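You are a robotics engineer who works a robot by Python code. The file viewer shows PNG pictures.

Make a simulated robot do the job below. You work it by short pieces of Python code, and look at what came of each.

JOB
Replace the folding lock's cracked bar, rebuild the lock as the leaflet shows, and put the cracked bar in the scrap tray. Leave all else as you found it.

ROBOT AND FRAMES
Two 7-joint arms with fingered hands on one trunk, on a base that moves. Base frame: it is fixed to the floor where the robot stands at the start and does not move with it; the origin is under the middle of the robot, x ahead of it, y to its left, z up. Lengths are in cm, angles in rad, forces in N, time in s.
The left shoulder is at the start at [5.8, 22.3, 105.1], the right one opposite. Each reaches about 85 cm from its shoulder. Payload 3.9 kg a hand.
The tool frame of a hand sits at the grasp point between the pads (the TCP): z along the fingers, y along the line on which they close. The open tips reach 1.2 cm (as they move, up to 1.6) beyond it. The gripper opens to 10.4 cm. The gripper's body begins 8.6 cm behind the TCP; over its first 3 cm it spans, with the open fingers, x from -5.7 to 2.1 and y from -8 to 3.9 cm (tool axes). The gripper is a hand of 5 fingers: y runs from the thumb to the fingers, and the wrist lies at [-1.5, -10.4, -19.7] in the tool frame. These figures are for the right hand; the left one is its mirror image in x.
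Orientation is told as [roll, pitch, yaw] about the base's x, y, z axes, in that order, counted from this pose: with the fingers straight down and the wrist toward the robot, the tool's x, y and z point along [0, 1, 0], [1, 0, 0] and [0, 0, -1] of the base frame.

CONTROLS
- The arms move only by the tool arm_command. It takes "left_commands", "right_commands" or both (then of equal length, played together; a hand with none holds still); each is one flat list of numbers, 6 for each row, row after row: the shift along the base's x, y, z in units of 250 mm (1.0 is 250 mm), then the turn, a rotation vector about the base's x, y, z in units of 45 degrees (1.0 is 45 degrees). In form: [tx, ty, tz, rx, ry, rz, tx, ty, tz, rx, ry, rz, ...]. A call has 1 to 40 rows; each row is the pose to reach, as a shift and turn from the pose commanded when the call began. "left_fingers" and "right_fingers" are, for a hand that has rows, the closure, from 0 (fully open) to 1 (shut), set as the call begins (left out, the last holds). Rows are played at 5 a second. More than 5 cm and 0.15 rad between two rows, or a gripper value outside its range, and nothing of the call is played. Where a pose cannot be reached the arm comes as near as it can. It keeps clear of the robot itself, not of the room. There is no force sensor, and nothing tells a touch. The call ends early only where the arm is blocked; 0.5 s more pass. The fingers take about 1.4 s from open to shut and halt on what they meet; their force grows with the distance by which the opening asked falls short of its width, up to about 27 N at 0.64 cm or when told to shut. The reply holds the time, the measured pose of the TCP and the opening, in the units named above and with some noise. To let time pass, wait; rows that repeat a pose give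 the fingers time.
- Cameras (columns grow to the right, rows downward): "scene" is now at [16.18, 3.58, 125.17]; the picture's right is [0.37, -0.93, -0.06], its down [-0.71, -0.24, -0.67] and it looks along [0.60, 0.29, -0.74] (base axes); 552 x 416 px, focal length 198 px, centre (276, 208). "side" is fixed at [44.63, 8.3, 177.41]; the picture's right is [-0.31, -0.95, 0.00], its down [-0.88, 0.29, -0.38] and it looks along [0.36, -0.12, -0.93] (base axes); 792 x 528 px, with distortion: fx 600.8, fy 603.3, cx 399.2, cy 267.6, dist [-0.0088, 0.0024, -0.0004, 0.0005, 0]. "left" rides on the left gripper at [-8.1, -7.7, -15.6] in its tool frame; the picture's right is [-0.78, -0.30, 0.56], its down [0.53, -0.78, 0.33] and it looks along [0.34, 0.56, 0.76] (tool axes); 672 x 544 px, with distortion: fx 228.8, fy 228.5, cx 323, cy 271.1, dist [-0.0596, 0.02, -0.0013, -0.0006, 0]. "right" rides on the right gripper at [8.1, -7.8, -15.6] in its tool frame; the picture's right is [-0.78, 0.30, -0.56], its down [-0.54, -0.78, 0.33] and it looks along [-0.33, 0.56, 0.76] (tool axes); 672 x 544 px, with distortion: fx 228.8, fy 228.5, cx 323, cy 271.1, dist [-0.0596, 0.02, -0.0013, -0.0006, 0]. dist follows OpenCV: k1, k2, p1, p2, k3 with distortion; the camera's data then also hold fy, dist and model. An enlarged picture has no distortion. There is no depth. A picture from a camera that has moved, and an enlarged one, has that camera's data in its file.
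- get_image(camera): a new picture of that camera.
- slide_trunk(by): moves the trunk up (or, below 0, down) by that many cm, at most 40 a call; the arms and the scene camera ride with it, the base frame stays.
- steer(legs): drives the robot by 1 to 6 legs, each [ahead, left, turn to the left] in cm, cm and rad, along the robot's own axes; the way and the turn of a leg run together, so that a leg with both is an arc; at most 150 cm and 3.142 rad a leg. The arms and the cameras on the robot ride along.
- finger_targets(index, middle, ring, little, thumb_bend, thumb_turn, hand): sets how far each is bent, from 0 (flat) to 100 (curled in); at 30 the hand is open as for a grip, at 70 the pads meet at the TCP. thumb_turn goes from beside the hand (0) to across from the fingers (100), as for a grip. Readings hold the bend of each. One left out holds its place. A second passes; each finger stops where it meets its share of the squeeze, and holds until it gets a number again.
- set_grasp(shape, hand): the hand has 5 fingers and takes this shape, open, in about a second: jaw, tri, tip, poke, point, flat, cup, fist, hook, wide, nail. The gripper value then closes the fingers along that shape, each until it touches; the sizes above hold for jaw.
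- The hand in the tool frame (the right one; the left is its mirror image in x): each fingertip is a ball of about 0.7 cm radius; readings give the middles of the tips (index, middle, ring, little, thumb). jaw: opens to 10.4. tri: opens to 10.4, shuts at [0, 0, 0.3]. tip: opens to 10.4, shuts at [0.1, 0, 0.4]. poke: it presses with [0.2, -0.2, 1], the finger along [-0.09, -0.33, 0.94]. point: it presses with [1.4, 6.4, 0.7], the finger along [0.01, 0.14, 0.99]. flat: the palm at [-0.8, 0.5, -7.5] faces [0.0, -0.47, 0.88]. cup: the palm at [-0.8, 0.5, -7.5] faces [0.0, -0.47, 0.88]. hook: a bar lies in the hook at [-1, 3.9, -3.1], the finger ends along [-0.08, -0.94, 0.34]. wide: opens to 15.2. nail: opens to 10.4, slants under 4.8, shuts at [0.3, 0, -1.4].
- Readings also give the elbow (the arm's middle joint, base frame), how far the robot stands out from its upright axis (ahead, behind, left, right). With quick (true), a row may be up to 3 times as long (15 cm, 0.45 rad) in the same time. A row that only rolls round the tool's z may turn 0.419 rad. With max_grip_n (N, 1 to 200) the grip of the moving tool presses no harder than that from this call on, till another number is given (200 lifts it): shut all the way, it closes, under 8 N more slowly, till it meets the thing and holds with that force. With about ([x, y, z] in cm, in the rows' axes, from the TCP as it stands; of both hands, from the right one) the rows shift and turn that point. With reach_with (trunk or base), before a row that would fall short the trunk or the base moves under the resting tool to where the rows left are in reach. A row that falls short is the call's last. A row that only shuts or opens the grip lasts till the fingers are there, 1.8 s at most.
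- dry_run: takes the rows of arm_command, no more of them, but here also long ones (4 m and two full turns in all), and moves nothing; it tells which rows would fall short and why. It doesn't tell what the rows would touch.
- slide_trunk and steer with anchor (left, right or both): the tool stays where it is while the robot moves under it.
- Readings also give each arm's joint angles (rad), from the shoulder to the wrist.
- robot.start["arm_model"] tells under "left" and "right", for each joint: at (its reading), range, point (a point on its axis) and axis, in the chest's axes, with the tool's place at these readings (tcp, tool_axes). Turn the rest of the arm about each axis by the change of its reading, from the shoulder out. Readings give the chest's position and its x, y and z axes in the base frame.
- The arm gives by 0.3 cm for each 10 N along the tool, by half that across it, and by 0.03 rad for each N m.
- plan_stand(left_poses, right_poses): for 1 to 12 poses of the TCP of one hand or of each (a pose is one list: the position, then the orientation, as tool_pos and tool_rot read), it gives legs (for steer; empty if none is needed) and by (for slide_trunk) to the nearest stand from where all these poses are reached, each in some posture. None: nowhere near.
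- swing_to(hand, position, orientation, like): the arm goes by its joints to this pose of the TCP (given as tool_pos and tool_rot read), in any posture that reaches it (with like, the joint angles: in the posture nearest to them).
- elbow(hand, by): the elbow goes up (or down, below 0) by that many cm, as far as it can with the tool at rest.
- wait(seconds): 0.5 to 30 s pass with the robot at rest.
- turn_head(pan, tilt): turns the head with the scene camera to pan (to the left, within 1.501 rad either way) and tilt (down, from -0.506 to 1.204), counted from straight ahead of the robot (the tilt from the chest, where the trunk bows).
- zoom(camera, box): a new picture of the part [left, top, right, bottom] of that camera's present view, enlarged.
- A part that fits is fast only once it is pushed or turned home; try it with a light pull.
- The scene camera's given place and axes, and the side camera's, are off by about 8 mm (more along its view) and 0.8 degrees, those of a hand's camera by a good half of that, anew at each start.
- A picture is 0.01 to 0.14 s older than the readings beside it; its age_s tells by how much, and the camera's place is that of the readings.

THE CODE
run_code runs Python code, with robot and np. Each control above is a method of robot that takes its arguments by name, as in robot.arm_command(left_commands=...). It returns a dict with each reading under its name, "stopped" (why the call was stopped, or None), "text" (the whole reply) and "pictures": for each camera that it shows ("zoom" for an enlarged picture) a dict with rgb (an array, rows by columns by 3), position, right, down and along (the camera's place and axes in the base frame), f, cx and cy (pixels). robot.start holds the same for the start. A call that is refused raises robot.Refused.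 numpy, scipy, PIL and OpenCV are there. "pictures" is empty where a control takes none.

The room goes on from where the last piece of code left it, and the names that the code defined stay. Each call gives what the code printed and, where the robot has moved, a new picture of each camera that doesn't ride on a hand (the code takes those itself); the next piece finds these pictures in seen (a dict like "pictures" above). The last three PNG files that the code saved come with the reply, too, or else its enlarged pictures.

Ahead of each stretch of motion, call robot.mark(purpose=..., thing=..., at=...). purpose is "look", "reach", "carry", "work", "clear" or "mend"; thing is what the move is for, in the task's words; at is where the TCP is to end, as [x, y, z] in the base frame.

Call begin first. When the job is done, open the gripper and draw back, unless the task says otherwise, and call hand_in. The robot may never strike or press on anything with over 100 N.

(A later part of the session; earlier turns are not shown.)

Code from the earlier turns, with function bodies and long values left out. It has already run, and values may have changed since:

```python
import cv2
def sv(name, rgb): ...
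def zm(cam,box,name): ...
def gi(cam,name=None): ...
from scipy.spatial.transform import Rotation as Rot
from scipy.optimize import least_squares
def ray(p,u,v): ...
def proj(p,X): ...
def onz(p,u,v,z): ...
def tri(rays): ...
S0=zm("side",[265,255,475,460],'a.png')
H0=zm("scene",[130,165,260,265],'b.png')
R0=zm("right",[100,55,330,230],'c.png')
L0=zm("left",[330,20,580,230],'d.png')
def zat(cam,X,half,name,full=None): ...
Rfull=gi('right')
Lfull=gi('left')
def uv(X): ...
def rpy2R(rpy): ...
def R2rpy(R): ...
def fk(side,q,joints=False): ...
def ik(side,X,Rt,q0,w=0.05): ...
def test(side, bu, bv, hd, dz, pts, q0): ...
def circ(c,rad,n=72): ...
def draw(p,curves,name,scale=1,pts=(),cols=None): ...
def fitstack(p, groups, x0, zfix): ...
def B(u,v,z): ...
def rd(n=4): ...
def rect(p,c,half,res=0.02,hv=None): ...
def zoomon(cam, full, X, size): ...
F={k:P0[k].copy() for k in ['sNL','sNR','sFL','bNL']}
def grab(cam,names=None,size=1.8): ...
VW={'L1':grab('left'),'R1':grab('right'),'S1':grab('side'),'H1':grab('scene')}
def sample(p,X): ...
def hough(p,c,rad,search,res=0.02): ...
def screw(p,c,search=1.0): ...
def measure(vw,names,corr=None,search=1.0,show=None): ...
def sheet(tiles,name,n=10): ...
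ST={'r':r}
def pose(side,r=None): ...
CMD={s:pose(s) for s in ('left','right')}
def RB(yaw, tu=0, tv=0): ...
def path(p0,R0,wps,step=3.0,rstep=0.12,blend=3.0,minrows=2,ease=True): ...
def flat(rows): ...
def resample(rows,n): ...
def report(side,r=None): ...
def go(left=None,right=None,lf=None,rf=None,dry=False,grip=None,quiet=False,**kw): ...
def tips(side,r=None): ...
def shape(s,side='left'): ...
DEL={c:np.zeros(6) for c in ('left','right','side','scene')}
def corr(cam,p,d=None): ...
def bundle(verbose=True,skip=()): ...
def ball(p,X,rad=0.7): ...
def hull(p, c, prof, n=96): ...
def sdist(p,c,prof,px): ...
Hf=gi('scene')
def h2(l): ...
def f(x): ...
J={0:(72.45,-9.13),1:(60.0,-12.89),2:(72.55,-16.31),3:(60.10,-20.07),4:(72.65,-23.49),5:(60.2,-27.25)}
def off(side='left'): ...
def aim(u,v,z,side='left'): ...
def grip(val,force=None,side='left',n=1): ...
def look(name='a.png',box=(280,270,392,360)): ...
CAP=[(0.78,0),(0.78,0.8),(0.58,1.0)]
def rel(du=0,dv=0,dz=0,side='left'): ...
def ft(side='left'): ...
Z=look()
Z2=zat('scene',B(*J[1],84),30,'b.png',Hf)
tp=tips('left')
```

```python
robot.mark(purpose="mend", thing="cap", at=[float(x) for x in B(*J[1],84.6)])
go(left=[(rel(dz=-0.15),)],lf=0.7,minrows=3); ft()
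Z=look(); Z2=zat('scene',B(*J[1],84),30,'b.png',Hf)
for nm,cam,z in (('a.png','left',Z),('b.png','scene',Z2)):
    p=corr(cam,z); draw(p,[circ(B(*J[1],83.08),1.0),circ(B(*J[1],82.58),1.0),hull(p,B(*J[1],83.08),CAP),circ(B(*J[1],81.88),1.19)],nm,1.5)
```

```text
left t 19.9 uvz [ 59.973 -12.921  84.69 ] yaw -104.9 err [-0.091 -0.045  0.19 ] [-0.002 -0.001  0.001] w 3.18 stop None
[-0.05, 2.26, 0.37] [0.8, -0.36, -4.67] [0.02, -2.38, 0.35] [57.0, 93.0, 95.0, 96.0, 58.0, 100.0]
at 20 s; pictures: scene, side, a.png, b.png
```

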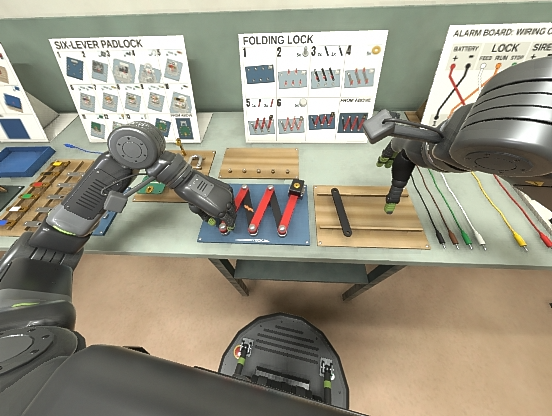

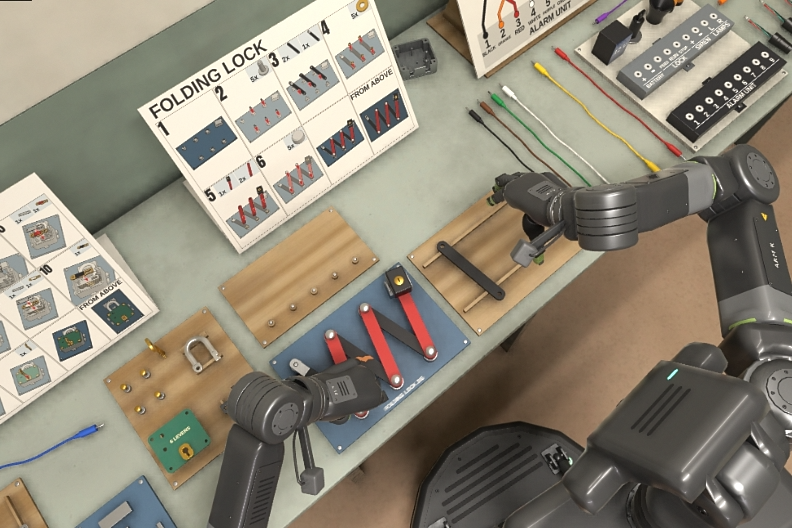

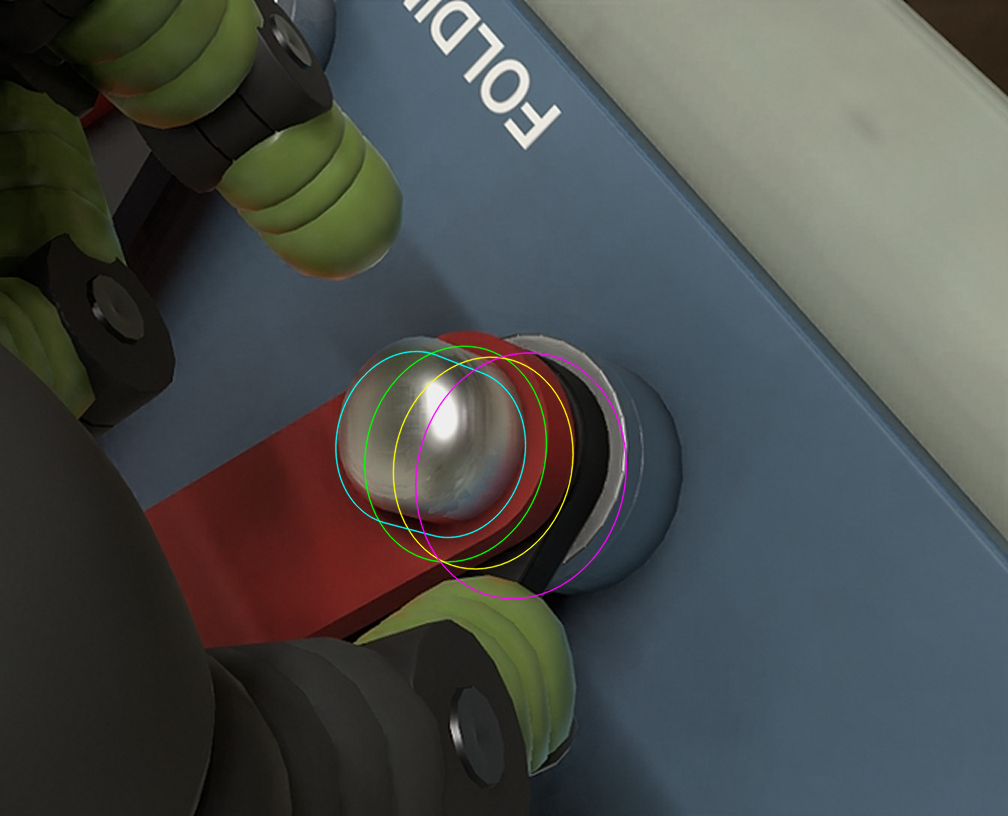

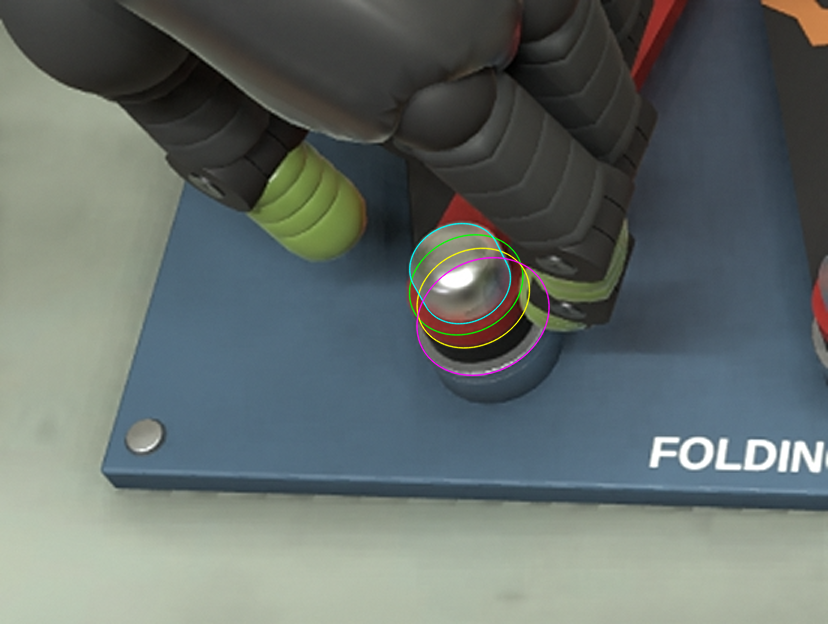

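```python
print(Z['position'],Z['along'],Z['age_s'])
Z=look(); print(Z['position'],Z['along'],Z['age_s'])
p=corr('left',Z); draw(p,[circ(B(*J[1],83.08),1.0),circ(B(*J[1],82.58),1.0),hull(p,B(*J[1],83.08),CAP),circ(B(*J[1],81.88),1.19)],'a.png',1.5)
p0,R0_=pose('left'); print('cam in tool',R0_.T@(Z['position']-p0), R0_.T@Z['along'])
for n in ('L2','L3'):
    p0,R0_=pose('left',VW[n]['r']); print(n,R0_.T@(VW[n]['full']['position']-p0),R0_.T@VW[n]['full']['along'])
VW['L4']=grab('left',['sNL','sFL','bNL','sNR','rNL']); VW['L4']['r']=ST['r']
sheet(measure(VW['L4'],['sNL','sFL','bNL','sNR','rNL'],corr=corr,search=0.5),'b.png')
def resid(n):
    vw=VW[n]; p=corr(vw['cam'],vw['full']); M=np.array([p['right'],p['down'],p['along']]).T
    for k,(a,b) in vw['obs'].items():
        d=M@[a,b,1]; X=p['position']+d*(F[k][2]-p['position'][2])/d[2]; print(n,k,uv(X-F[k]))
resid('L4'); resid('L3')
```

```text
[ 51.53  16.32 100.19] [ 0.39  -0.519 -0.761] 0.04
[ 51.53  16.32 100.19] [ 0.39  -0.519 -0.761] 0.04
cam in tool [ -8.296  -7.78  -15.524] [0.332 0.556 0.762]
L2 [ -8.11   -7.763 -15.486] [0.335 0.557 0.76 ]
L3 [ -8.21   -7.874 -15.624] [0.333 0.555 0.762]
L4 sNL [-0.142 -0.115  0.   ]
L4 sFL [-0.146 -0.14   0.   ]
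L4 bNL [-0.14  -0.131  0.   ]
L4 sNR [-0.163 -0.118  0.   ]
L4 rNL [-0.162 -0.111  0.   ]
L3 sNL [-0.001  0.015  0.   ]
L3 sFL [0.025 0.014 0.   ]
L3 bNL [0.038 0.025 0.   ]
L3 sNR [0.008 0.006 0.   ]
L3 rNL [0.013 0.007 0.   ]
at 20 s; pictures: a.png, b.png
```

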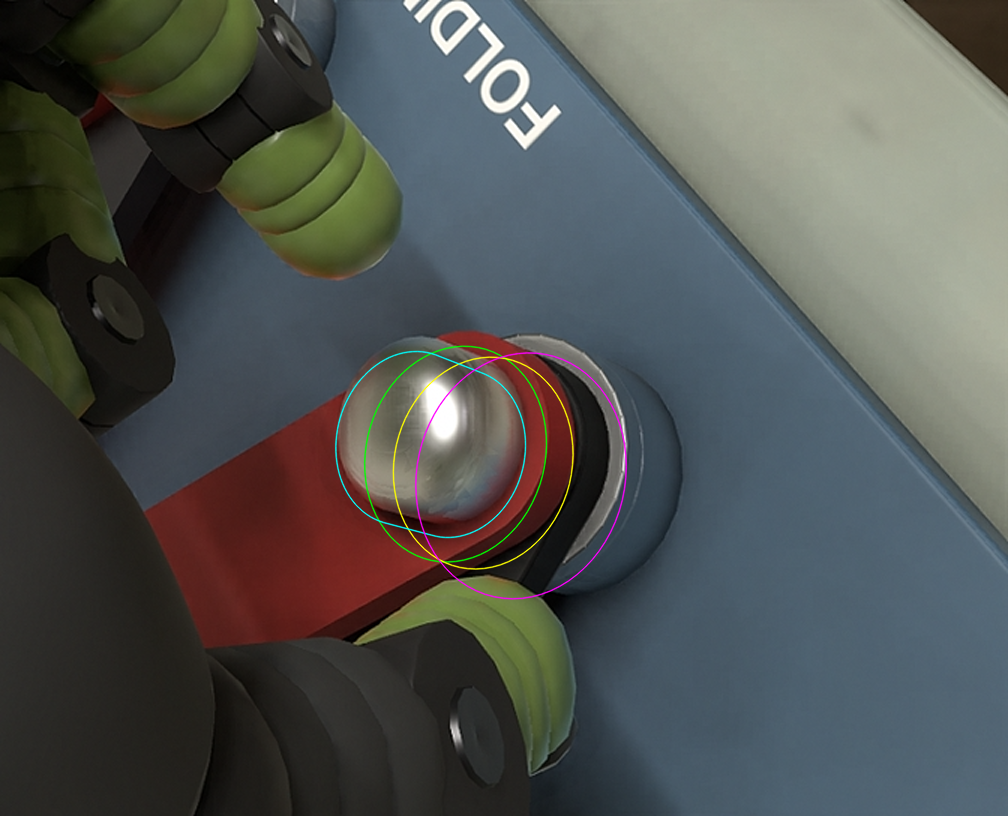

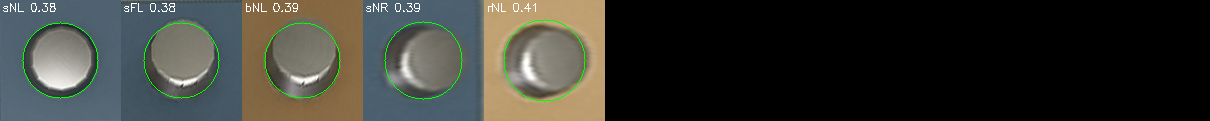

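```python
def chest(r=None):
    r=r or ST['r']; return np.array(r['chest position']),np.array(r['chest axes']).T
def ikw(side,X,R,q0=None,stay=True):
    Cp,Ca=chest(); q0=np.array(ST['r'][side+'_joint angles']) if q0 is None else np.array(q0)
    q,e,mg=ik(side,Ca.T@(X-Cp),Ca.T@R,q0)
    pts=[Ca@p+Cp for p in fk(side,q,True)[2]]
    return q,float(e),float(mg),pts
def handsph(side,X,R,kind='tip'):
    S=[([-1.5,-10.4,-19.7],5.0),([-1.5,-6.6,-15.7],3.5),([-1.6,-3.5,-12.4],3.6),([8.1,-7.8,-15.6],2.8),([5,-9,-17.5],1.5)]
    for x in (0.3,-1.7,-3.7): S+=[([x,-0.8,-10],2.3),([x,1.8,-8.3],2.1)]
    for x in (1.2,-0.8,-2.8,-4.7): S+=[([x,3.0,-5.8],1.15),([x,2.9,-3.9],1.1)]
    for x in (-0.9,-2.7,-4.3): S+=[([x,1.2,-3.4],1.0),([x,-0.4,-4.7],0.9)]
    S+=[([0.6,2.4,-1.6],0.95),([0.1,1.2 if kind=='tip' else 0,0.3],0.8),([0.5,-4,-8],2.1),([0.3,-4,-4.5],1.4),([0.1,-3.2,-1.9],1.1)]
    if kind=='tip': S+=[([0,-1.3,0.3],0.85)]
    C=np.array([s[0] for s in S],float); 
    if side=='left': C[:,0]*=-1
    return C@R.T+X,np.array([s[1] for s in S])
def gap(a,b):
    d=np.linalg.norm(a[0][:,None]-b[0][None],axis=2)-a[1][:,None]-b[1][None]; return float(d.min())
def leanR(yaw,lean,roll=0):   # lean>0 lowers the wrist; roll>0 tips the hand's body towards its tool -x
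    return RB(yaw)@Rot.from_euler('xy',[-lean,roll],degrees=True).as_matrix()
POKE=np.array([0.2,-0.2,0.3])
def along(a,b,s): a=np.array(J[a]); b=np.array(J[b]); return a+(b-a)/np.linalg.norm(b-a)*s
print(uv(leanR(60,20)@np.array([-0.09,-0.33,0.94])), uv(leanR(60,0,15)@np.array([0,0,-1])))
for yaw,lean,roll in [(30,20,0),(45,20,0),(60,20,0),(45,15,15),(60,15,15),(70,15,15),(45,10,25),(60,10,25)]:
    out=[]
    for (a,b) in ((1,2),(3,4)):
        R=leanR(yaw,lean,roll); X=B(*along(a,b,6.8),83.8)-R@POKE
        q,e,mg,pts=ikw('right',X,R); hs=handsph('right',X,R,'poke')
        out.append((round(e,2),round(mg,2),round(q[5],2),[round(gap(hs,handsph('left',B(*J[j],84),RB(y))),1) for j in (a,b) for y in (-105,-75)]))
    print(yaw,lean,roll,out)
```

```text
[ 0.084 -0.035 -0.996] [ 0.224 -0.129  0.966]
30 20 0 [(0.0, 0.22, np.float64(1.19), [-3.0, -2.1, -1.1, 0.1]), (0.0, 0.17, np.float64(1.19), [-3.0, -2.1, -1.1, 0.1])]
45 20 0 [(0.0, 0.25, np.float64(0.97), [-2.2, -1.8, -1.2, -0.5]), (0.0, 0.27, np.float64(0.94), [-2.2, -1.8, -1.2, -0.5])]
60 20 0 [(0.0, 0.48, np.float64(0.65), [-1.4, -1.5, -1.8, -0.8]), (0.0, 0.53, np.float64(0.57), [-1.4, -1.5, -1.8, -0.8])]
45 15 15 [(0.0, 0.53, np.float64(0.77), [-0.6, 0.5, -2.3, -1.7]), (0.0, 0.54, np.float64(0.73), [-0.6, 0.5, -2.3, -1.7])]
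60 15 15 [(0.0, 0.53, np.float64(0.43), [0.2, 0.6, -3.2, -2.7]), (0.0, 0.3, np.float64(0.48), [0.2, 0.6, -3.2, -2.7])]
70 15 15 [(0.38, 0.0, np.float64(0.64), [0.8, 0.5, -2.8, -2.6]), (1.77, 0.0, np.float64(0.63), [0.8, 0.5, -2.8, -2.6])]
45 10 25 [(0.0, 0.6, np.float64(0.61), [-0.2, 1.6, -2.6, -2.9]), (0.0, 0.65, np.float64(0.58), [-0.2, 1.6, -2.6, -2.9])]
60 10 25 [(0.0, 0.17, np.float64(0.74), [0.7, 1.4, -2.5, -2.1]), (0.0, 0.05, np.float64(0.85), [0.7, 1.4, -2.5, -2.1])]
at 20 s; pictures: none, as the robot has not moved
```

```python
def handsph(side,X,R,kind='tip'):
    S=[([-1.5,-10.4,-19.7],5.0),([-1.5,-6.6,-15.7],3.5),([-1.6,-3.5,-12.4],3.6),([8.1,-7.8,-15.6],2.8),([5,-9,-17.5],1.5)]
    for x in (0.3,-1.7,-3.7): S+=[([x,-0.8,-10],2.3),([x,1.6,-8.3],2.0)]
    for x in (1.2,-0.8,-2.8,-4.6): S+=[([x,3.0,-7.2],1.15)]
    for x in (-0.9,-2.7,-4.3): S+=[([x,2.3,-4.8],1.05),([x,1.6,-2.9],1.0),([x,-0.4,-3.0],0.9)]
    if kind=='tip': S+=[([0.9,3.6,-5],1.05),([0.7,4.0,-3],1.05),([0.4,3.4,-1.0],0.95),([0.1,2.2,0.3],0.8),([0,-2.3,0.3],0.85)]
    else: S+=[([0.9,2.6,-5],1.05),([0.7,2.0,-3],1.05),([0.4,0.8,-1.2],0.95),([0.2,0,0.3],0.8)]
    S+=[([0.5,-4,-8],2.1),([0.3,-4,-4.5],1.4),([0.1,-3.6,-1.9],1.1)]
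    C=np.array([s[0] for s in S],float); 
    if side=='left': C[:,0]*=-1
    return C@R.T+X,np.array([s[1] for s in S])
import itertools
res=[]
for yaw,lean,roll in itertools.product((20,35,50,65),(15,25,32),(-15,0,15,30)):
    R=leanR(yaw,lean,roll)
    q,e,mg,pts=ikw('right',B(*along(3,4,7),83.8)-R@POKE,R)
    if e>0.05 or mg<0.15 or q[5]<0.35: continue
    for s_ in (6.0,6.5,7.0,7.5):
        hs=handsph('right',B(*along(1,2,s_),83.8)-R@POKE,R,'poke')
        best=[]
        for j in (1,2):
            best.append(max((round(gap(hs,handsph('left',B(*J[j],83.6)-leanR(y,8,ro)@[0,0,0.35],leanR(y,8,ro))),1),y,ro) for y in (-105,-90,-75,-60,-45) for ro in (0,)))
        res.append((min(best[0][0],best[1][0]),yaw,lean,roll,s_,best,round(mg,2),round(float(q[5]),2),round(float((hs[0][:,2]-hs[1])[np.r_[0:24,28:31]].min()),1)))
for x in sorted(res,key=lambda t:-t[0])[:14]: print(x)
print()
for x in sorted(res,key=lambda t:-t[5][0][0])[:10]: print(x)
print()
for x in sorted(res,key=lambda t:-t[5][1][0])[:6]: print(x)
```

```text
(1.3, 35, 25, 30, 6.5, [(1.3, -90, 0), (1.3, -60, 0)], 0.25, 0.85, 83.1)
(0.9, 20, 15, 30, 6.5, [(0.9, -90, 0), (1.1, -60, 0)], 0.2, 1.04, 83.4)
(0.9, 35, 25, 30, 6.0, [(0.9, -105, 0), (1.5, -60, 0)], 0.25, 0.85, 83.1)
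(0.8, 35, 25, 30, 7.0, [(1.7, -90, 0), (0.8, -60, 0)], 0.25, 0.85, 83.1)
(0.7, 20, 15, 30, 6.0, [(0.7, -105, 0), (1.3, -60, 0)], 0.2, 1.04, 83.4)
(0.6, 20, 15, 30, 7.0, [(1.4, -90, 0), (0.6, -60, 0)], 0.2, 1.04, 83.4)
(0.6, 50, 32, 15, 6.0, [(1.1, -60, 0), (0.6, -60, 0)], 0.3, 0.65, 82.7)
(0.5, 35, 25, 30, 7.5, [(2.2, -90, 0), (0.5, -60, 0)], 0.25, 0.85, 83.1)
(0.5, 50, 32, 30, 6.0, [(1.3, -75, 0), (0.5, -45, 0)], 0.5, 0.48, 82.7)
(0.3, 50, 32, 15, 6.5, [(1.4, -60, 0), (0.3, -45, 0)], 0.3, 0.65, 82.7)
(0.3, 50, 32, 30, 6.5, [(1.7, -75, 0), (0.3, -45, 0)], 0.5, 0.48, 82.7)
(0.2, 20, 15, 15, 7.0, [(0.2, -90, 0), (0.2, -60, 0)], 0.25, 1.16, 83.9)
(0.2, 20, 15, 30, 7.5, [(1.5, -90, 0), (0.2, -60, 0)], 0.2, 1.04, 83.4)
(0.2, 35, 15, 30, 6.0, [(1.1, -105, 0), (0.2, -60, 0)], 0.52, 0.75, 83.4)

(-1.4, 50, 15, 30, 7.5, [(2.7, -60, 0), (-1.4, -45, 0)], 0.5, 0.45, 83.4)
(-0.4, 50, 25, 30, 7.5, [(2.5, -60, 0), (-0.4, -45, 0)], 0.59, 0.41, 83.1)
(0.2, 50, 32, 30, 7.5, [(2.5, -75, 0), (0.2, -45, 0)], 0.5, 0.48, 82.7)
(-0.3, 35, 15, 30, 7.5, [(2.3, -75, 0), (-0.3, -45, 0)], 0.52, 0.75, 83.4)
(0.5, 35, 25, 30, 7.5, [(2.2, -90, 0), (0.5, -60, 0)], 0.25, 0.85, 83.1)
(-1.5, 50, 15, 15, 7.5, [(2.2, -60, 0), (-1.5, -45, 0)], 0.59, 0.59, 83.9)
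(-1.2, 50, 15, 30, 7.0, [(2.2, -60, 0), (-1.2, -45, 0)], 0.5, 0.45, 83.4)
(-0.7, 50, 25, 15, 7.5, [(2.1, -60, 0), (-0.7, -45, 0)], 0.44, 0.64, 83.2)
(-0.3, 50, 25, 30, 7.0, [(2.1, -75, 0), (-0.3, -45, 0)], 0.59, 0.41, 83.1)
(-0.1, 50, 32, 15, 7.5, [(2.1, -60, 0), (-0.1, -45, 0)], 0.3, 0.65, 82.7)

(-3.3, 20, 25, -15, 6.0, [(-3.3, -105, 0), (2.5, -75, 0)], 0.22, 1.47, 83.3)
(-3.1, 20, 25, -15, 6.5, [(-3.1, -75, 0), (2.2, -75, 0)], 0.22, 1.47, 83.3)
(-2.7, 20, 25, -15, 7.0, [(-2.7, -60, 0), (1.8, -75, 0)], 0.22, 1.47, 83.3)
(0.9, 35, 25, 30, 6.0, [(0.9, -105, 0), (1.5, -60, 0)], 0.25, 0.85, 83.1)
(-1.4, 65, 32, -15, 6.0, [(-1.4, -45, 0), (1.5, -90, 0)], 0.2, 0.54, 82.8)
(-2.8, 20, 15, -15, 6.0, [(-2.8, -45, 0), (1.4, -90, 0)], 0.34, 1.41, 83.9)
at 20 s; pictures: none, as the robot has not moved
```

```python
print('left body dir for roll +20',uv(leanR(-105,0,20)@np.array([0,0,-1])))
LH={}
for j in (1,2):
    for y in (-105,-90,-75,-60):
        for ro in (-15,0,15,25):
            R=leanR(y,6,ro); X=B(*J[j],83.6)-R@[0,0,0.35]
            q,e,mg,pts=ikw('left',X,R)
            if e<0.05 and mg>0.1: LH[j,y,ro]=handsph('left',X,R)
print([k for k in LH])
res=[]
for yaw,lean,roll in itertools.product((10,25,40,55),(15,25),(-15,0,15,25)):
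    R=leanR(yaw,lean,roll)
    q,e,mg,pts=ikw('right',B(*along(3,4,7),83.8)-R@POKE,R)
    if e>0.05 or mg<0.15 or q[5]<0.35: continue
    for s_ in (4.5,5,5.5,6.0,6.5,7.0,8):
        hs=handsph('right',B(*along(1,2,s_),83.8)-R@POKE,R,'poke')
        best=[max((round(gap(hs,h),1),k[1],k[2]) for k,h in LH.items() if k[0]==j) for j in (1,2)]
        res.append((min(best[0][0],best[1][0]),yaw,lean,roll,s_,best,round(mg,2),round(float(q[5]),2)))
for x in sorted(res,key=lambda t:-t[0])[:12]: print(x)
print()
for x in sorted([t for t in res if t[4]<=6],key=lambda t:-t[5][0][0])[:10]: print(x)
```

```text
left body dir for roll +20 [-0.33   0.089  0.94 ]
[(1, -105, -15), (1, -105, 0), (1, -105, 15), (1, -105, 25), (1, -90, -15), (1, -90, 0), (1, -75, -15), (1, -75, 0), (1, -60, -15), (2, -105, -15), (2, -105, 0), (2, -105, 15), (2, -105, 25), (2, -90, -15), (2, -90, 0), (2, -90, 15), (2, -90, 25), (2, -75, -15), (2, -75, 0), (2, -75, 15), (2, -75, 25), (2, -60, -15), (2, -60, 0), (2, -60, 15), (2, -60, 25)]
(2.2, 40, 25, 25, 6.0, [(2.2, -105, 25), (2.3, -60, -15)], 0.32, 0.79)
(2.0, 40, 25, 15, 6.5, [(2.0, -105, 25), (2.3, -60, -15)], 0.21, 0.9)
(2.0, 40, 25, 25, 5.5, [(2.0, -105, 25), (2.6, -60, -15)], 0.32, 0.79)
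(1.9, 40, 25, 15, 7.0, [(2.2, -105, 25), (1.9, -60, -15)], 0.21, 0.9)
(1.9, 40, 25, 25, 6.5, [(2.4, -105, 25), (1.9, -60, -15)], 0.32, 0.79)
(1.8, 40, 25, 15, 6.0, [(1.8, -105, 25), (2.7, -60, -15)], 0.21, 0.9)
(1.6, 40, 15, 25, 5, [(1.6, -105, 25), (1.8, -60, -15)], 0.55, 0.7)
(1.6, 40, 25, 25, 5, [(1.6, -105, 25), (3.1, -60, -15)], 0.32, 0.79)
(1.6, 55, 25, 15, 5.5, [(1.8, -105, 25), (1.6, -60, -15)], 0.55, 0.48)
(1.5, 40, 15, 25, 4.5, [(1.5, -105, 25), (2.2, -60, -15)], 0.55, 0.7)
(1.5, 40, 25, 25, 7.0, [(2.6, -105, 25), (1.5, -60, -15)], 0.32, 0.79)
(1.4, 25, 15, 25, 7.0, [(1.4, -90, 0), (1.8, -60, -15)], 0.28, 1.01)

(-0.3, 55, 15, 25, 6.0, [(2.8, -105, 25), (-0.3, -60, -15)], 0.31, 0.54)
(0.2, 55, 15, 25, 5.5, [(2.5, -105, 25), (0.2, -60, -15)], 0.31, 0.54)
(0.4, 55, 15, 15, 6.0, [(2.3, -105, 25), (0.4, -60, -15)], 0.6, 0.45)
(1.2, 55, 25, 15, 6.0, [(2.3, -105, 25), (1.2, -60, -15)], 0.55, 0.48)
(2.2, 40, 25, 25, 6.0, [(2.2, -105, 25), (2.3, -60, -15)], 0.32, 0.79)
(0.7, 55, 15, 25, 5, [(2.2, -105, 25), (0.7, -60, -15)], 0.31, 0.54)
(2.0, 40, 25, 25, 5.5, [(2.0, -105, 25), (2.6, -60, -15)], 0.32, 0.79)
(0.7, 55, 15, 15, 5.5, [(2.0, -105, 25), (0.7, -60, -15)], 0.6, 0.45)
(0.9, 40, 15, 25, 6.0, [(1.9, -105, 25), (0.9, -60, -15)], 0.55, 0.7)
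(1.8, 40, 25, 15, 6.0, [(1.8, -105, 25), (2.7, -60, -15)], 0.21, 0.9)
at 20 s; pictures: none, as the robot has not moved
```

```python
robot.mark(purpose="reach", thing="red bar", at=[float(x) for x in B(65.5,-14.4,84)])
shape('poke','right')
CMD['right']=pose('right')
Lf=gi('left'); pr,Rr=pose('right')
z1=zat('left',pr+[0,0,5],75,'a.png',Lf); z2=zat('scene',pr+[0,0,5],55,'b.png',Hf)
C,rad=handsph('right',pr,Rr,'poke')
for nm,cam,z in (('a.png','left',z1),('b.png','scene',z2)):
    p=corr(cam,z); draw(p,[ball(p,c,q) for c,q in zip(C,rad)],nm,1.5,cols=[(0,255,255)])
z3=zat('right',pr+[0,0,3],90,'c.png')
```

```text
[[0.16, 0.19, 0.44], [-0.94, -0.27, -4.27], [-2.55, -0.7, -4.96], [-3.78, -0.91, -5.66], [1.16, 0.08, -3.61]] [70.0, 90.0, 91.0, 93.0, 100.0, 93.0] 0.0
at 22 s; pictures: scene, side, a.png, b.png, c.png
```

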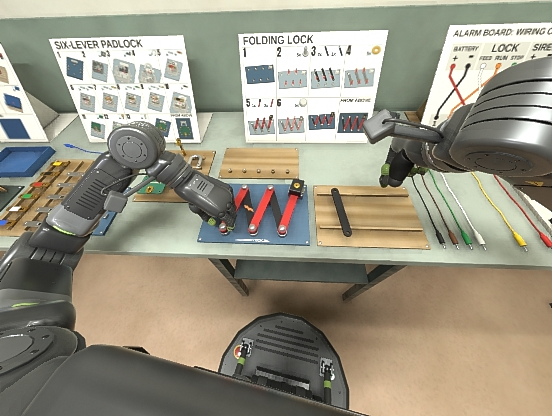

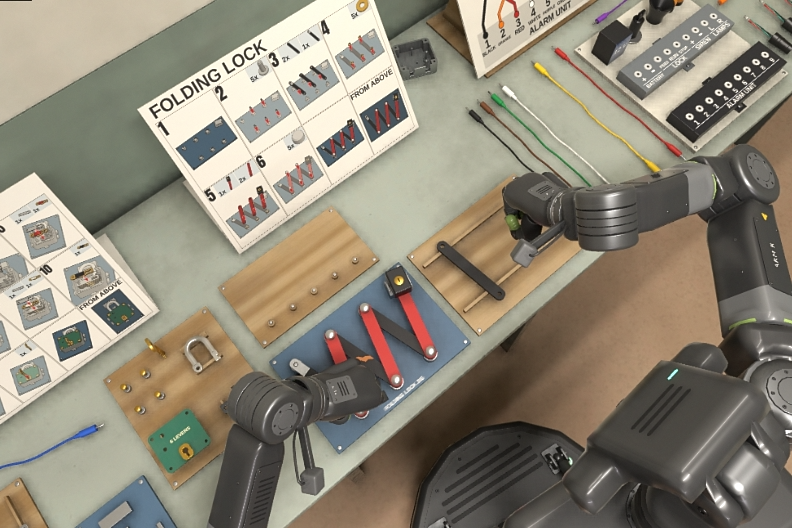

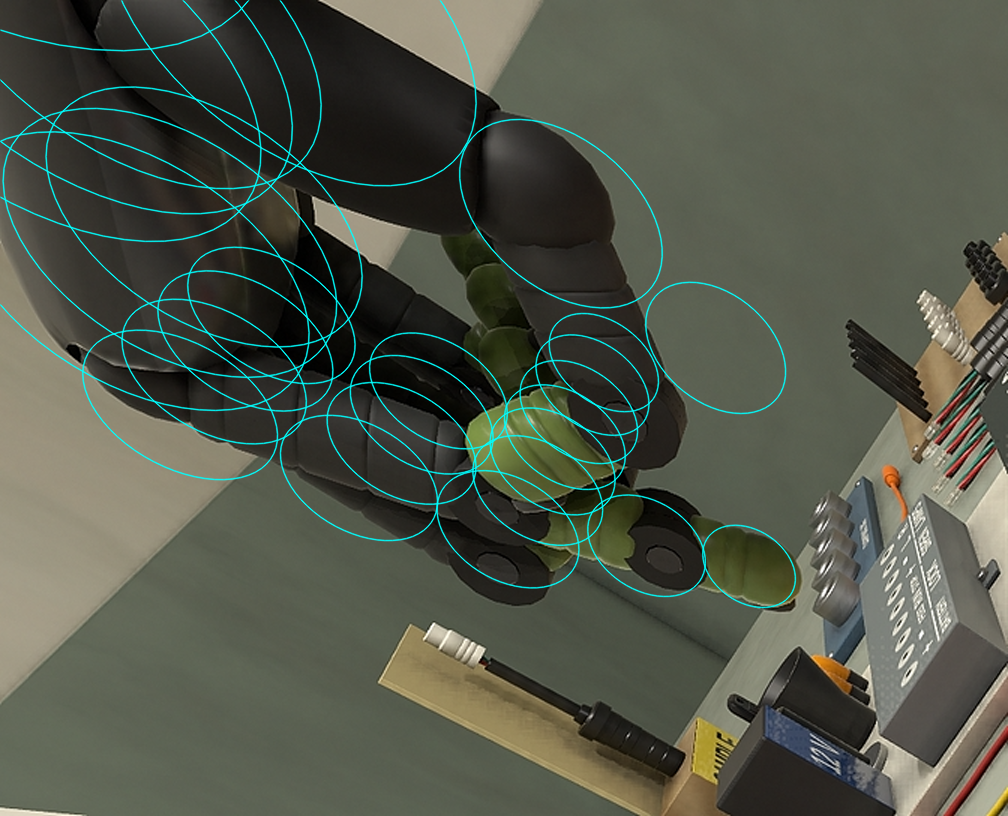

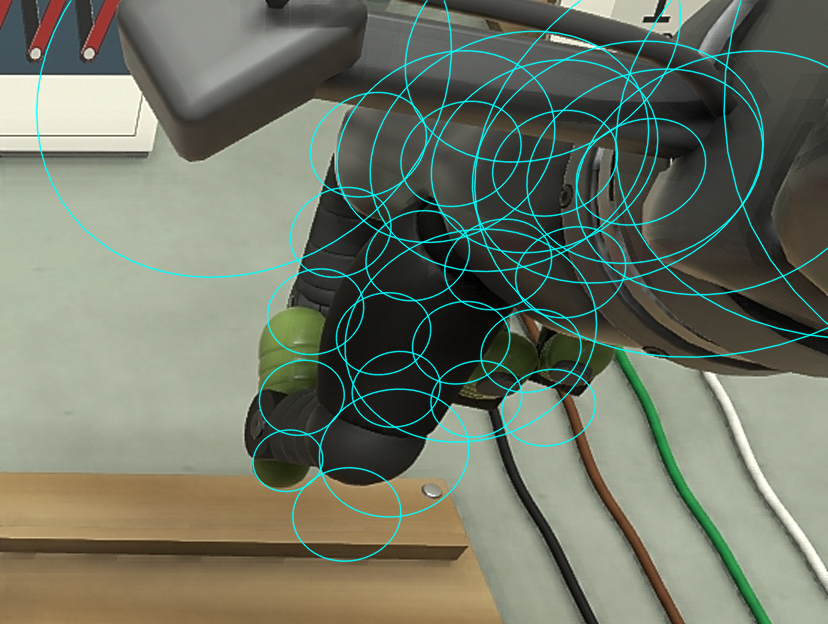

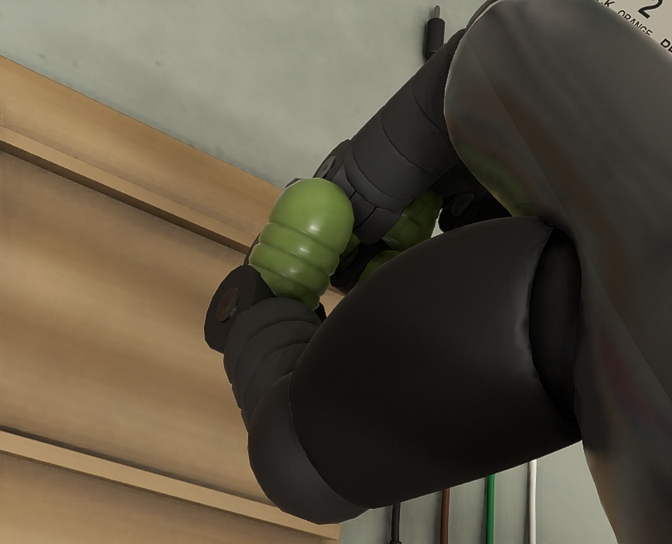

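```python
def handsph(side,X,R,kind='tip'):
    S=[([-1.5,-10.4,-19.7],5.0),([-1.5,-6.6,-15.7],3.5),([-1.6,-3.5,-12.4],3.6),([8.1,-7.8,-15.6],2.5),([5,-9,-17.5],1.5)]
    for x in (0.3,-1.7,-3.7): S+=[([x,-0.8,-10],2.3),([x,1.6,-8.3],2.0)]
    for x in (1.2,-0.8,-2.8,-4.6): S+=[([x,3.0,-7.2],1.1)]
    for x,dz in ((-0.9,0),(-2.7,-0.4),(-4.3,-1.2)): S+=[([x,2.6,-4.8+dz],1.0),([x,2.4,-2.9+dz],0.95),([x,0.2,-3.0+dz],0.9)]
    if kind=='tip': S+=[([0.9,3.6,-5],1.05),([0.7,4.0,-3],1.05),([0.4,3.4,-1.0],0.95),([0.1,2.2,0.3],0.8),([0,-2.3,0.3],0.85),([0.1,-3.6,-1.9],1.1)]
    else: S+=[([0.9,2.6,-5],1.05),([0.7,2.0,-3],1.05),([0.4,0.8,-1.2],0.95),([0.8,-1.6,-2.3],1.0),([1.2,0,-3.6],0.9)]
    S+=[([0.5,-4,-8],2.1),([0.3,-3.7,-4.5],1.4)]
    C=np.array([s[0] for s in S],float); 
    if side=='left': C[:,0]*=-1
    return C@R.T+X,np.array([s[1] for s in S])
POKE=np.array([0.16,0.19,0.44]); PIN=np.array([0,0,0.38])
key,e=tri([ray(corr('side',S0),470,65),ray(corr('scene',H0),343,82),ray(corr('right',R0),597,260),ray(corr('left',L0),284,64)]); print('lock body top',uv(key),e)
OB=[(B(*J[j],83.5),0.95) for j in range(1,6)]+[(key+B(a,b,-1.2),1.4) for a in (-1.2,1.2) for b in (-0.8,0.8)]+[(B(*along(a,b,s_),82.2),1.0) for a,b in ((1,2),(3,4)) for s_ in range(14)]
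OB=(np.array([o[0] for o in OB]),np.array([o[1] for o in OB]))
RLn=leanR(-105,6,22); RLf=leanR(-65,6,-12)
for ang in [(40,22,20),(42,24,18),(45,20,18)]:
    Rh=leanR(*ang)
    for a,b in ((1,2),(3,4)):
        X=B(*along(a,b,6.0),83.7)-Rh@POKE; hs=handsph('right',X,Rh,'poke'); q,e,mg,pts=ikw('right',X,Rh)
        print(ang,a,b,'to left',round(gap(hs,handsph('left',B(*J[a],83.6)-RLn@PIN,RLn)),1),round(gap(hs,handsph('left',B(*J[b],83.6)-RLf@PIN,RLf)),1),'to lock',round(gap(hs,OB),1),q,round(mg,2),uv(pts[3]))
Rh=leanR(42,23,19); X=B(*along(1,2,6.0),83.7)-Rh@POKE
go(left=[(B(*J[1],83.6)-RLn@PIN,RLn)],right=[(X+B(0,-12,8),leanR(30,15,12)),(X+B(0,-1.5,3),Rh),(X,)],dry=True)
```

```text
lock body top [ 72.266 -30.584  85.21 ] [0.10676033910991534, 0.16460611798459132, 0.13694143139136117, 0.0955483833377414]
(40, 22, 20) 1 2 to left 1.8 1.9 to lock 1.3 [ 1.348  0.229 -1.464  1.97  -2.651  0.911 -1.883] 0.21 [ 54.185 -60.634  92.91 ]
(40, 22, 20) 3 4 to left 1.8 1.9 to lock 1.3 [ 1.272  0.447 -1.365  2.094 -2.551  0.865 -2.042] 0.31 [ 50.555 -67.077  91.726]
(42, 24, 18) 1 2 to left 1.7 2.1 to lock 1.3 [ 1.314  0.232 -1.445  1.978 -2.684  0.904 -1.941] 0.18 [ 53.743 -60.684  91.937]
(42, 24, 18) 3 4 to left 1.7 2.1 to lock 1.3 [ 1.241  0.45  -1.347  2.101 -2.578  0.852 -2.096] 0.28 [ 50.108 -67.11   90.945]
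(45, 20, 18) 1 2 to left 1.9 1.3 to lock 1.3 [ 1.446  0.234 -1.518  1.926 -2.499  0.815 -1.981] 0.36 [ 55.129 -60.941  95.801]
(45, 20, 18) 3 4 to left 1.9 1.3 to lock 1.3 [ 1.42   0.458 -1.478  2.046 -2.403  0.754 -2.11 ] 0.46 [ 51.968 -67.591  95.737]
14 rows: every row is in reach
left fingertips at the last pose, as now bent (base frame): [[60.7, 7.1, 84.0], [59.3, 10.2, 88.7], [60.5, 10.7, 90.2], [61.3, 11.0, 91.1], [60.4, 11.8, 83.6]]
right fingertips at the last pose, as now bent (base frame): [[66.6, 10.0, 83.8], [67.6, 6.9, 87.2], [68.7, 5.4, 87.1], [69.9, 4.4, 87.4], [66.0, 8.4, 87.5]]
at 22 s; pictures: scene, side
```

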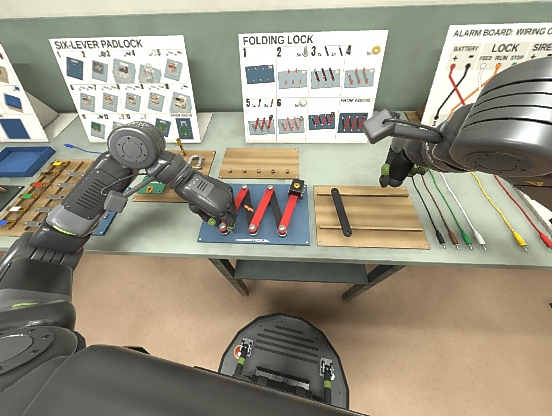

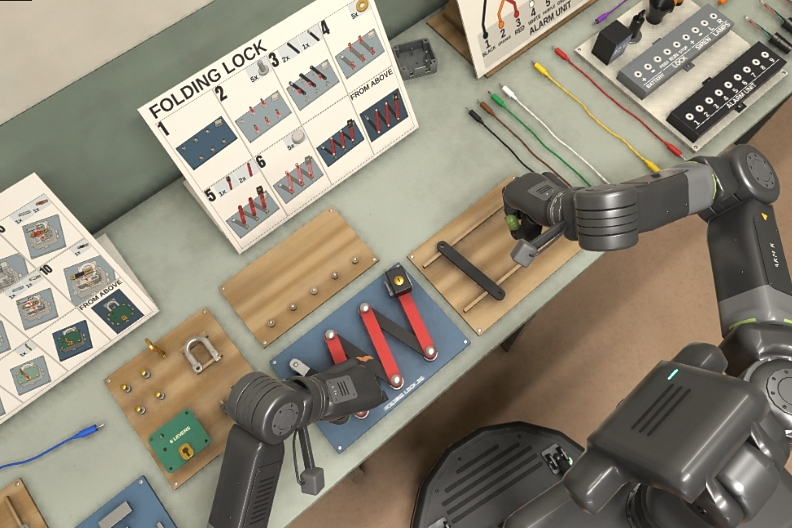

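```python
robot.mark(purpose="reach", thing="red bar", at=[float(x) for x in X])
lrows=path(*CMD['left'],[(B(*J[1],83.62)-RLn@PIN-off('left')*0.7,RLn)],step=0.5,rstep=0.06)
rrows=path(*CMD['right'],[(X+B(0,-12,8),leanR(30,15,12)),(X+B(0,-1.2,2.0),Rh)],step=3.2)
lrows=np.vstack([lrows,np.repeat(lrows[-1:],max(0,len(rrows)-len(lrows)),0)])
go(left=lrows,right=rrows)
r=ST['r']; print(uv(r['left_elbow']),uv(r['right_elbow']),r['right_joint angles'],r['left_joint angles'])
Z=look(); Z2=zat('scene',B(63,-15,88),55,'b.png',Hf); gi('right','c.png');
```

```text
left t 25.4 uvz [ 59.801 -12.726  84.   ] yaw -107.5 err [-0.136  0.057  0.177] [ 0.003 -0.001 -0.004] w 3.17 stop None
right t 25.4 uvz [ 65.575 -16.131  86.06 ] yaw 34.1 err [-0.13  -0.039  0.099] [-0.001 -0.001 -0.001] w 0.0 stop None
[39.368 21.468 90.49 ] [ 52.582 -61.027  90.3  ] [1.244, 0.246, -1.306, 2.019, -2.588, 0.983, -2.08] [0.26, 1.093, 0.005, 2.381, 1.702, -1.258, -1.051]
at 25 s; pictures: scene, side, a.png, b.png, c.png
```

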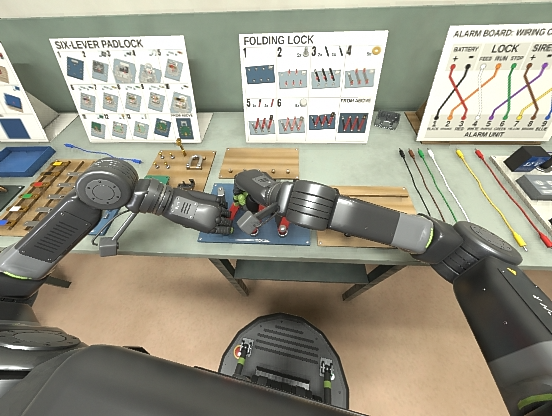

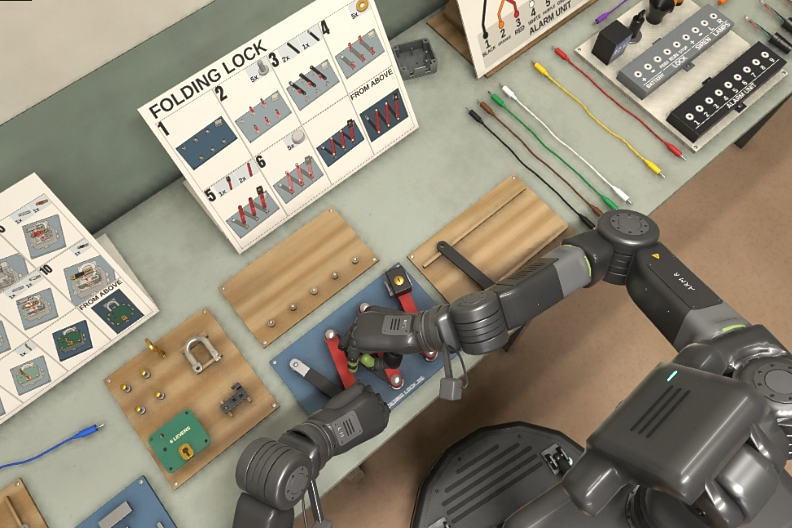

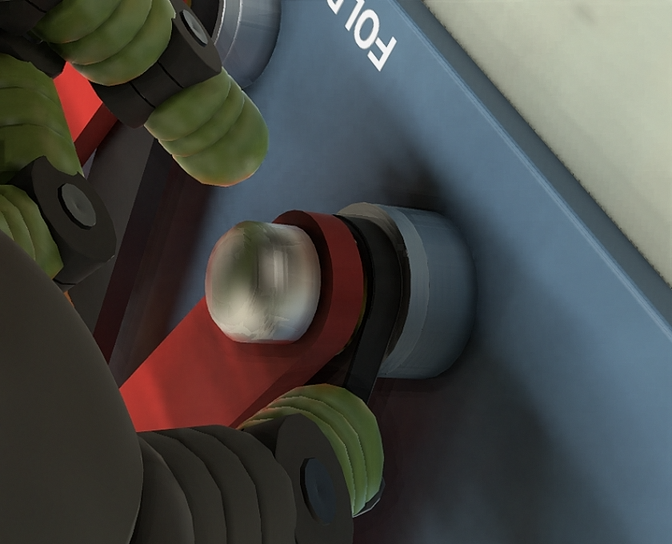

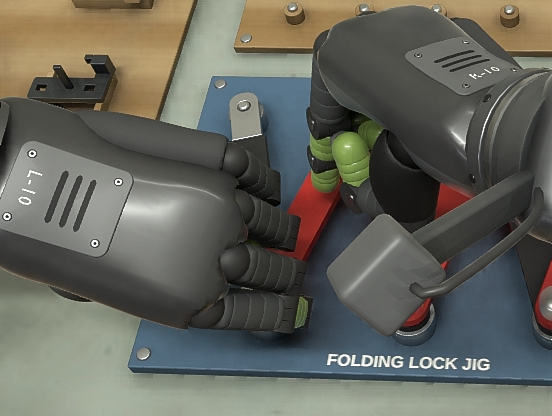

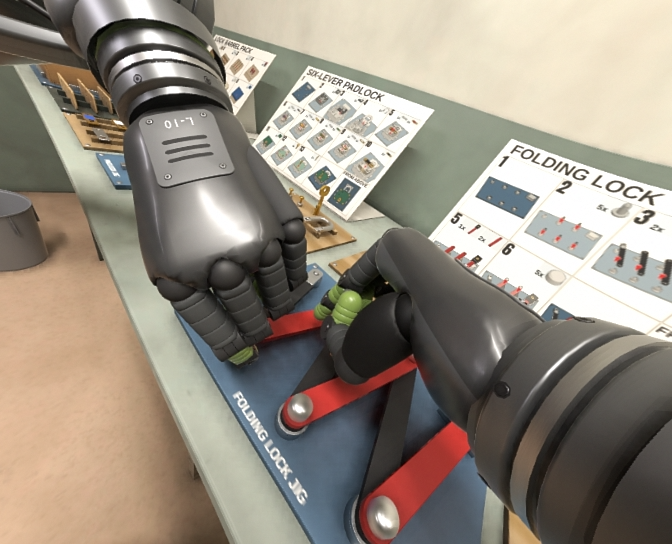

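```python
CAMT={'left':np.array([-8.15,-7.78,-15.57]),'right':np.array([8.15,-7.78,-15.57])}
def _camR(side,full,r):
    p0,R0_=pose(side,r); M=np.array([full['right'],full['down'],full['along']]).T; return R0_.T@M
CAMR={'left':Rot.from_matrix([_camR('left',VW[n]['full'],VW[n]['r']) for n in ('L2','L3','L4')]+[_camR('left',robot.start['pictures'].get('left',Lfull),robot.start)]).mean().as_matrix(),
      'right':Rot.from_matrix(_camR('right',Rfull,robot.start)).as_matrix()}
for sd_,fl in (('left',Lfull),('right',Rfull)):
    p0,R0_=pose(sd_,robot.start); print(sd_,R0_.T@(fl['position']-p0))
LOC={}
def locate(side='left',names=None,name=None,show=None,verbose=True):
    full=gi(side); pc=corr(side,full); vw={'cam':side,'full':full,'z':{},'r':ST['r']}
    cand=[]
    for k in (names or F):
        d=F[k]-pc['position']; dist=np.linalg.norm(d)
        if d@pc['along']/dist<0.55 or -d[2]/dist<0.33: continue
        u_,v_=proj(pc,F[k])[0]
        if not(8<u_<664 and 8<v_<536): continue
        if side=='left' and cv2.pointPolygonTest(HANDMASK,(float(u_),float(v_)),False)>0: continue
        cand.append((dist,k))
    for dist,k in sorted(cand)[:6]:
        z=zoomon(side,full,F[k],1.5)
        if z is not None: vw['z'][k]=z
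    T=measure(vw,list(vw['z']),corr=corr,search=0.45)
    if show and T: sheet(T,show,6)
    def f(x):
        p=corr(side,full,DEL[side]+x); M=np.array([p['right'],p['down'],p['along']]); out=[]
        for k,(a,b) in vw['obs'].items():
            c=M@(F[k]-p['position']); d=np.array([a,b,1.]); d/=np.linalg.norm(d); out+=list(np.cross(c,d)/(0.012+0.0004*np.linalg.norm(c)))
        return np.r_[out,x[:3]/0.12,x[3:]/0.002]
    s=least_squares(f,np.zeros(6),loss='soft_l1',f_scale=2,x_scale=[0.1]*3+[0.002]*3)
    d=DEL[side]+s.x; LOC[side]=d
    # the tool's pose that belongs to the located camera
    p=corr(side,full,d); M=np.array([p['right'],p['down'],p['along']]).T
    Mg=M@Rot.from_rotvec(DEL[side][3:]).as_matrix().T; pg=p['position']-Mg@DEL[side][:3]
    Rt=Mg@CAMR[side].T; Xt=pg-Rt@CAMT[side]
    p0,R0_=pose(side)
    if verbose: print('locate',list(vw['obs']),'rms %.1f'%np.std(s.fun[:-6]) if vw['obs'] else '','tool',uv(Xt),'minus reading',uv(Xt-p0),Rot.from_matrix(Rt@R0_.T).as_rotvec(),'cam shift',uv(p['position']-pc['position']))
    if name: VW[name]=vw
    LOC[side+'_tool']=(Xt,Rt); LOC[side+'_full']=p
    return Xt,Rt
HANDMASK=np.array([(0,330),(60,325),(150,270),(225,222),(265,225),(318,290),(345,345),(300,385),(225,370),(180,440),(140,470),(120,544),(0,544)],np.float32)
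def L(p,side='left'): return corr(side,p,LOC[side])
Xt,Rt=locate(name='L5',show='b.png')
tp=np.array(ST['r']['left_fingertips'])@Rt.T+Xt; print(uv(tp[0]),uv(tp[4]),'mid',uv((tp[0]+tp[4])/2))
p=L(Z); draw(p,[ball(p,tp[0]),ball(p,tp[4]),hull(p,B(*J[1],83.08),CAP),circ(B(*J[1],81.88),1.19)],'a.png',1.5)
```

```text
left [ -8.227  -7.81  -15.615]
right [  8.254  -7.8   -15.628]
locate ['sNL', 'sFL'] rms 0.1 tool [ 59.737 -12.7    83.946] minus reading [-0.064  0.027 -0.054] [0.    0.001 0.001] cam shift [-0.011  0.039  0.06 ]
[ 59.142 -14.906  83.798] [ 60.582 -10.512  83.407] mid [ 59.862 -12.709  83.603]
at 25 s; pictures: b.png, a.png
```

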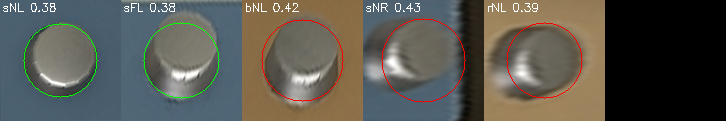

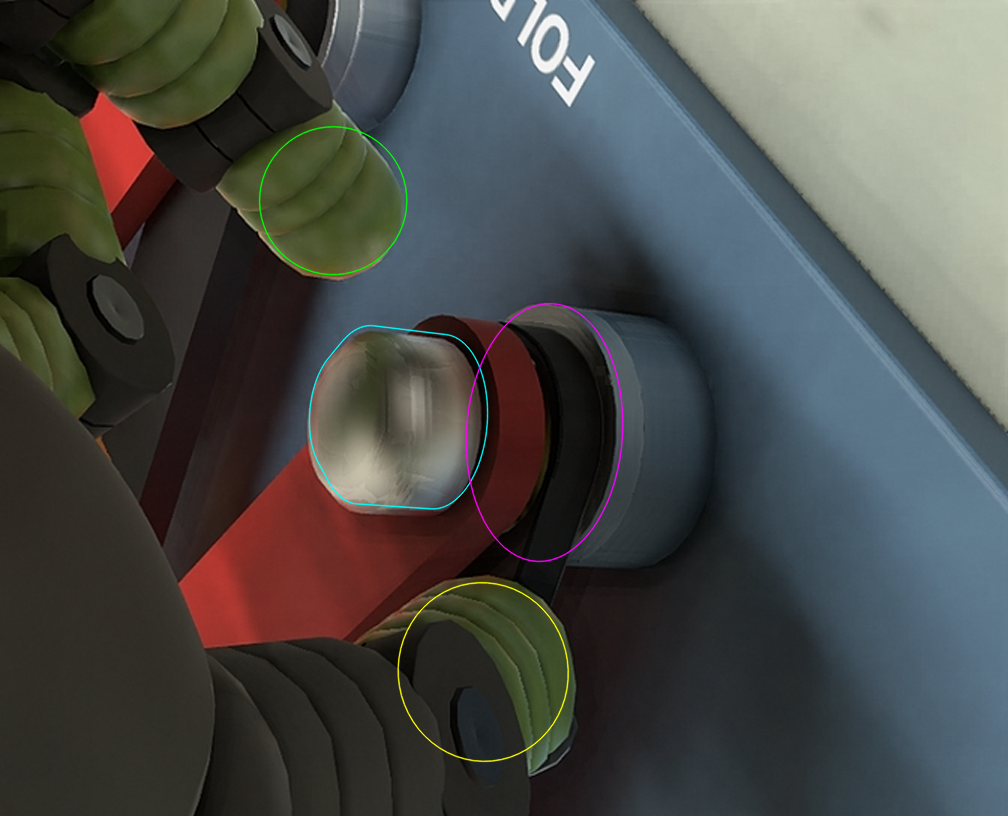

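```python
robot.mark(purpose="work", thing="red bar", at=[float(x) for x in X])
ST['r']=robot.elbow(hand='right',by=6); print(uv(ST['r']['right_elbow']),ST['r']['right_joint angles']); report('right')
Xh=X-off('right')+[0,0,0.1]
rrows=path(*CMD['right'],[(Xh+[0,0,0.6],),(Xh-[0,0,0.8],)],step=0.5,blend=0.5)
lrows=resample(path(*CMD['left'],[(rel(0.21,-0.18,-0.03),)]),len(rrows))
go(left=lrows,right=rrows); ft('right'); print('right tip',uv(tips('right')[0]))
grip(1.0,9)
Z=look(); Z2=zat('scene',B(63,-15,85),46,'b.png',Hf); zm('right',[240,260,380,375],'c.png');
```

```text
[ 54.354 -62.522  95.93 ] [1.426, 0.279, -1.48, 2.019, -2.606, 0.883, -1.876]
right t 26.4 uvz [ 65.582 -16.166  86.05 ] yaw 34.2 err [-0.122 -0.074  0.089] [-0.002 -0.003 -0.001] w 0.0 stop None
left t 29.2 uvz [ 60.154 -12.979  83.99 ] yaw -107.5 err [ 0.007 -0.016  0.197] [ 0.003 -0.002 -0.004] w 3.22 stop None
right t 29.2 uvz [ 65.637 -14.881  83.82 ] yaw 34.2 err [-0.19  -0.063  0.649] [ 0.008 -0.008  0.   ] w 0.0 stop None
[0.12, 0.1, 0.27] [-0.92, -0.4, -4.66] [0.65, -0.4, -4.13] [71.0, 93.0, 95.0, 96.0, 100.0, 100.0]
right tip [ 65.664 -14.613  83.663]
left t 31.4 uvz [ 59.921 -13.029  84.35 ] yaw -107.4 err [-0.226 -0.066  0.557] [ 0.001 -0.006 -0.002] w 0.47 stop None
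[-0.22, 0.63, 0.53] [0.77, -0.31, -5.0] [0.1, -1.08, 0.19] [68.0, 95.0, 97.0, 99.0, 65.0, 100.0]
at 32 s; pictures: scene, side, a.png, b.png, c.png
```

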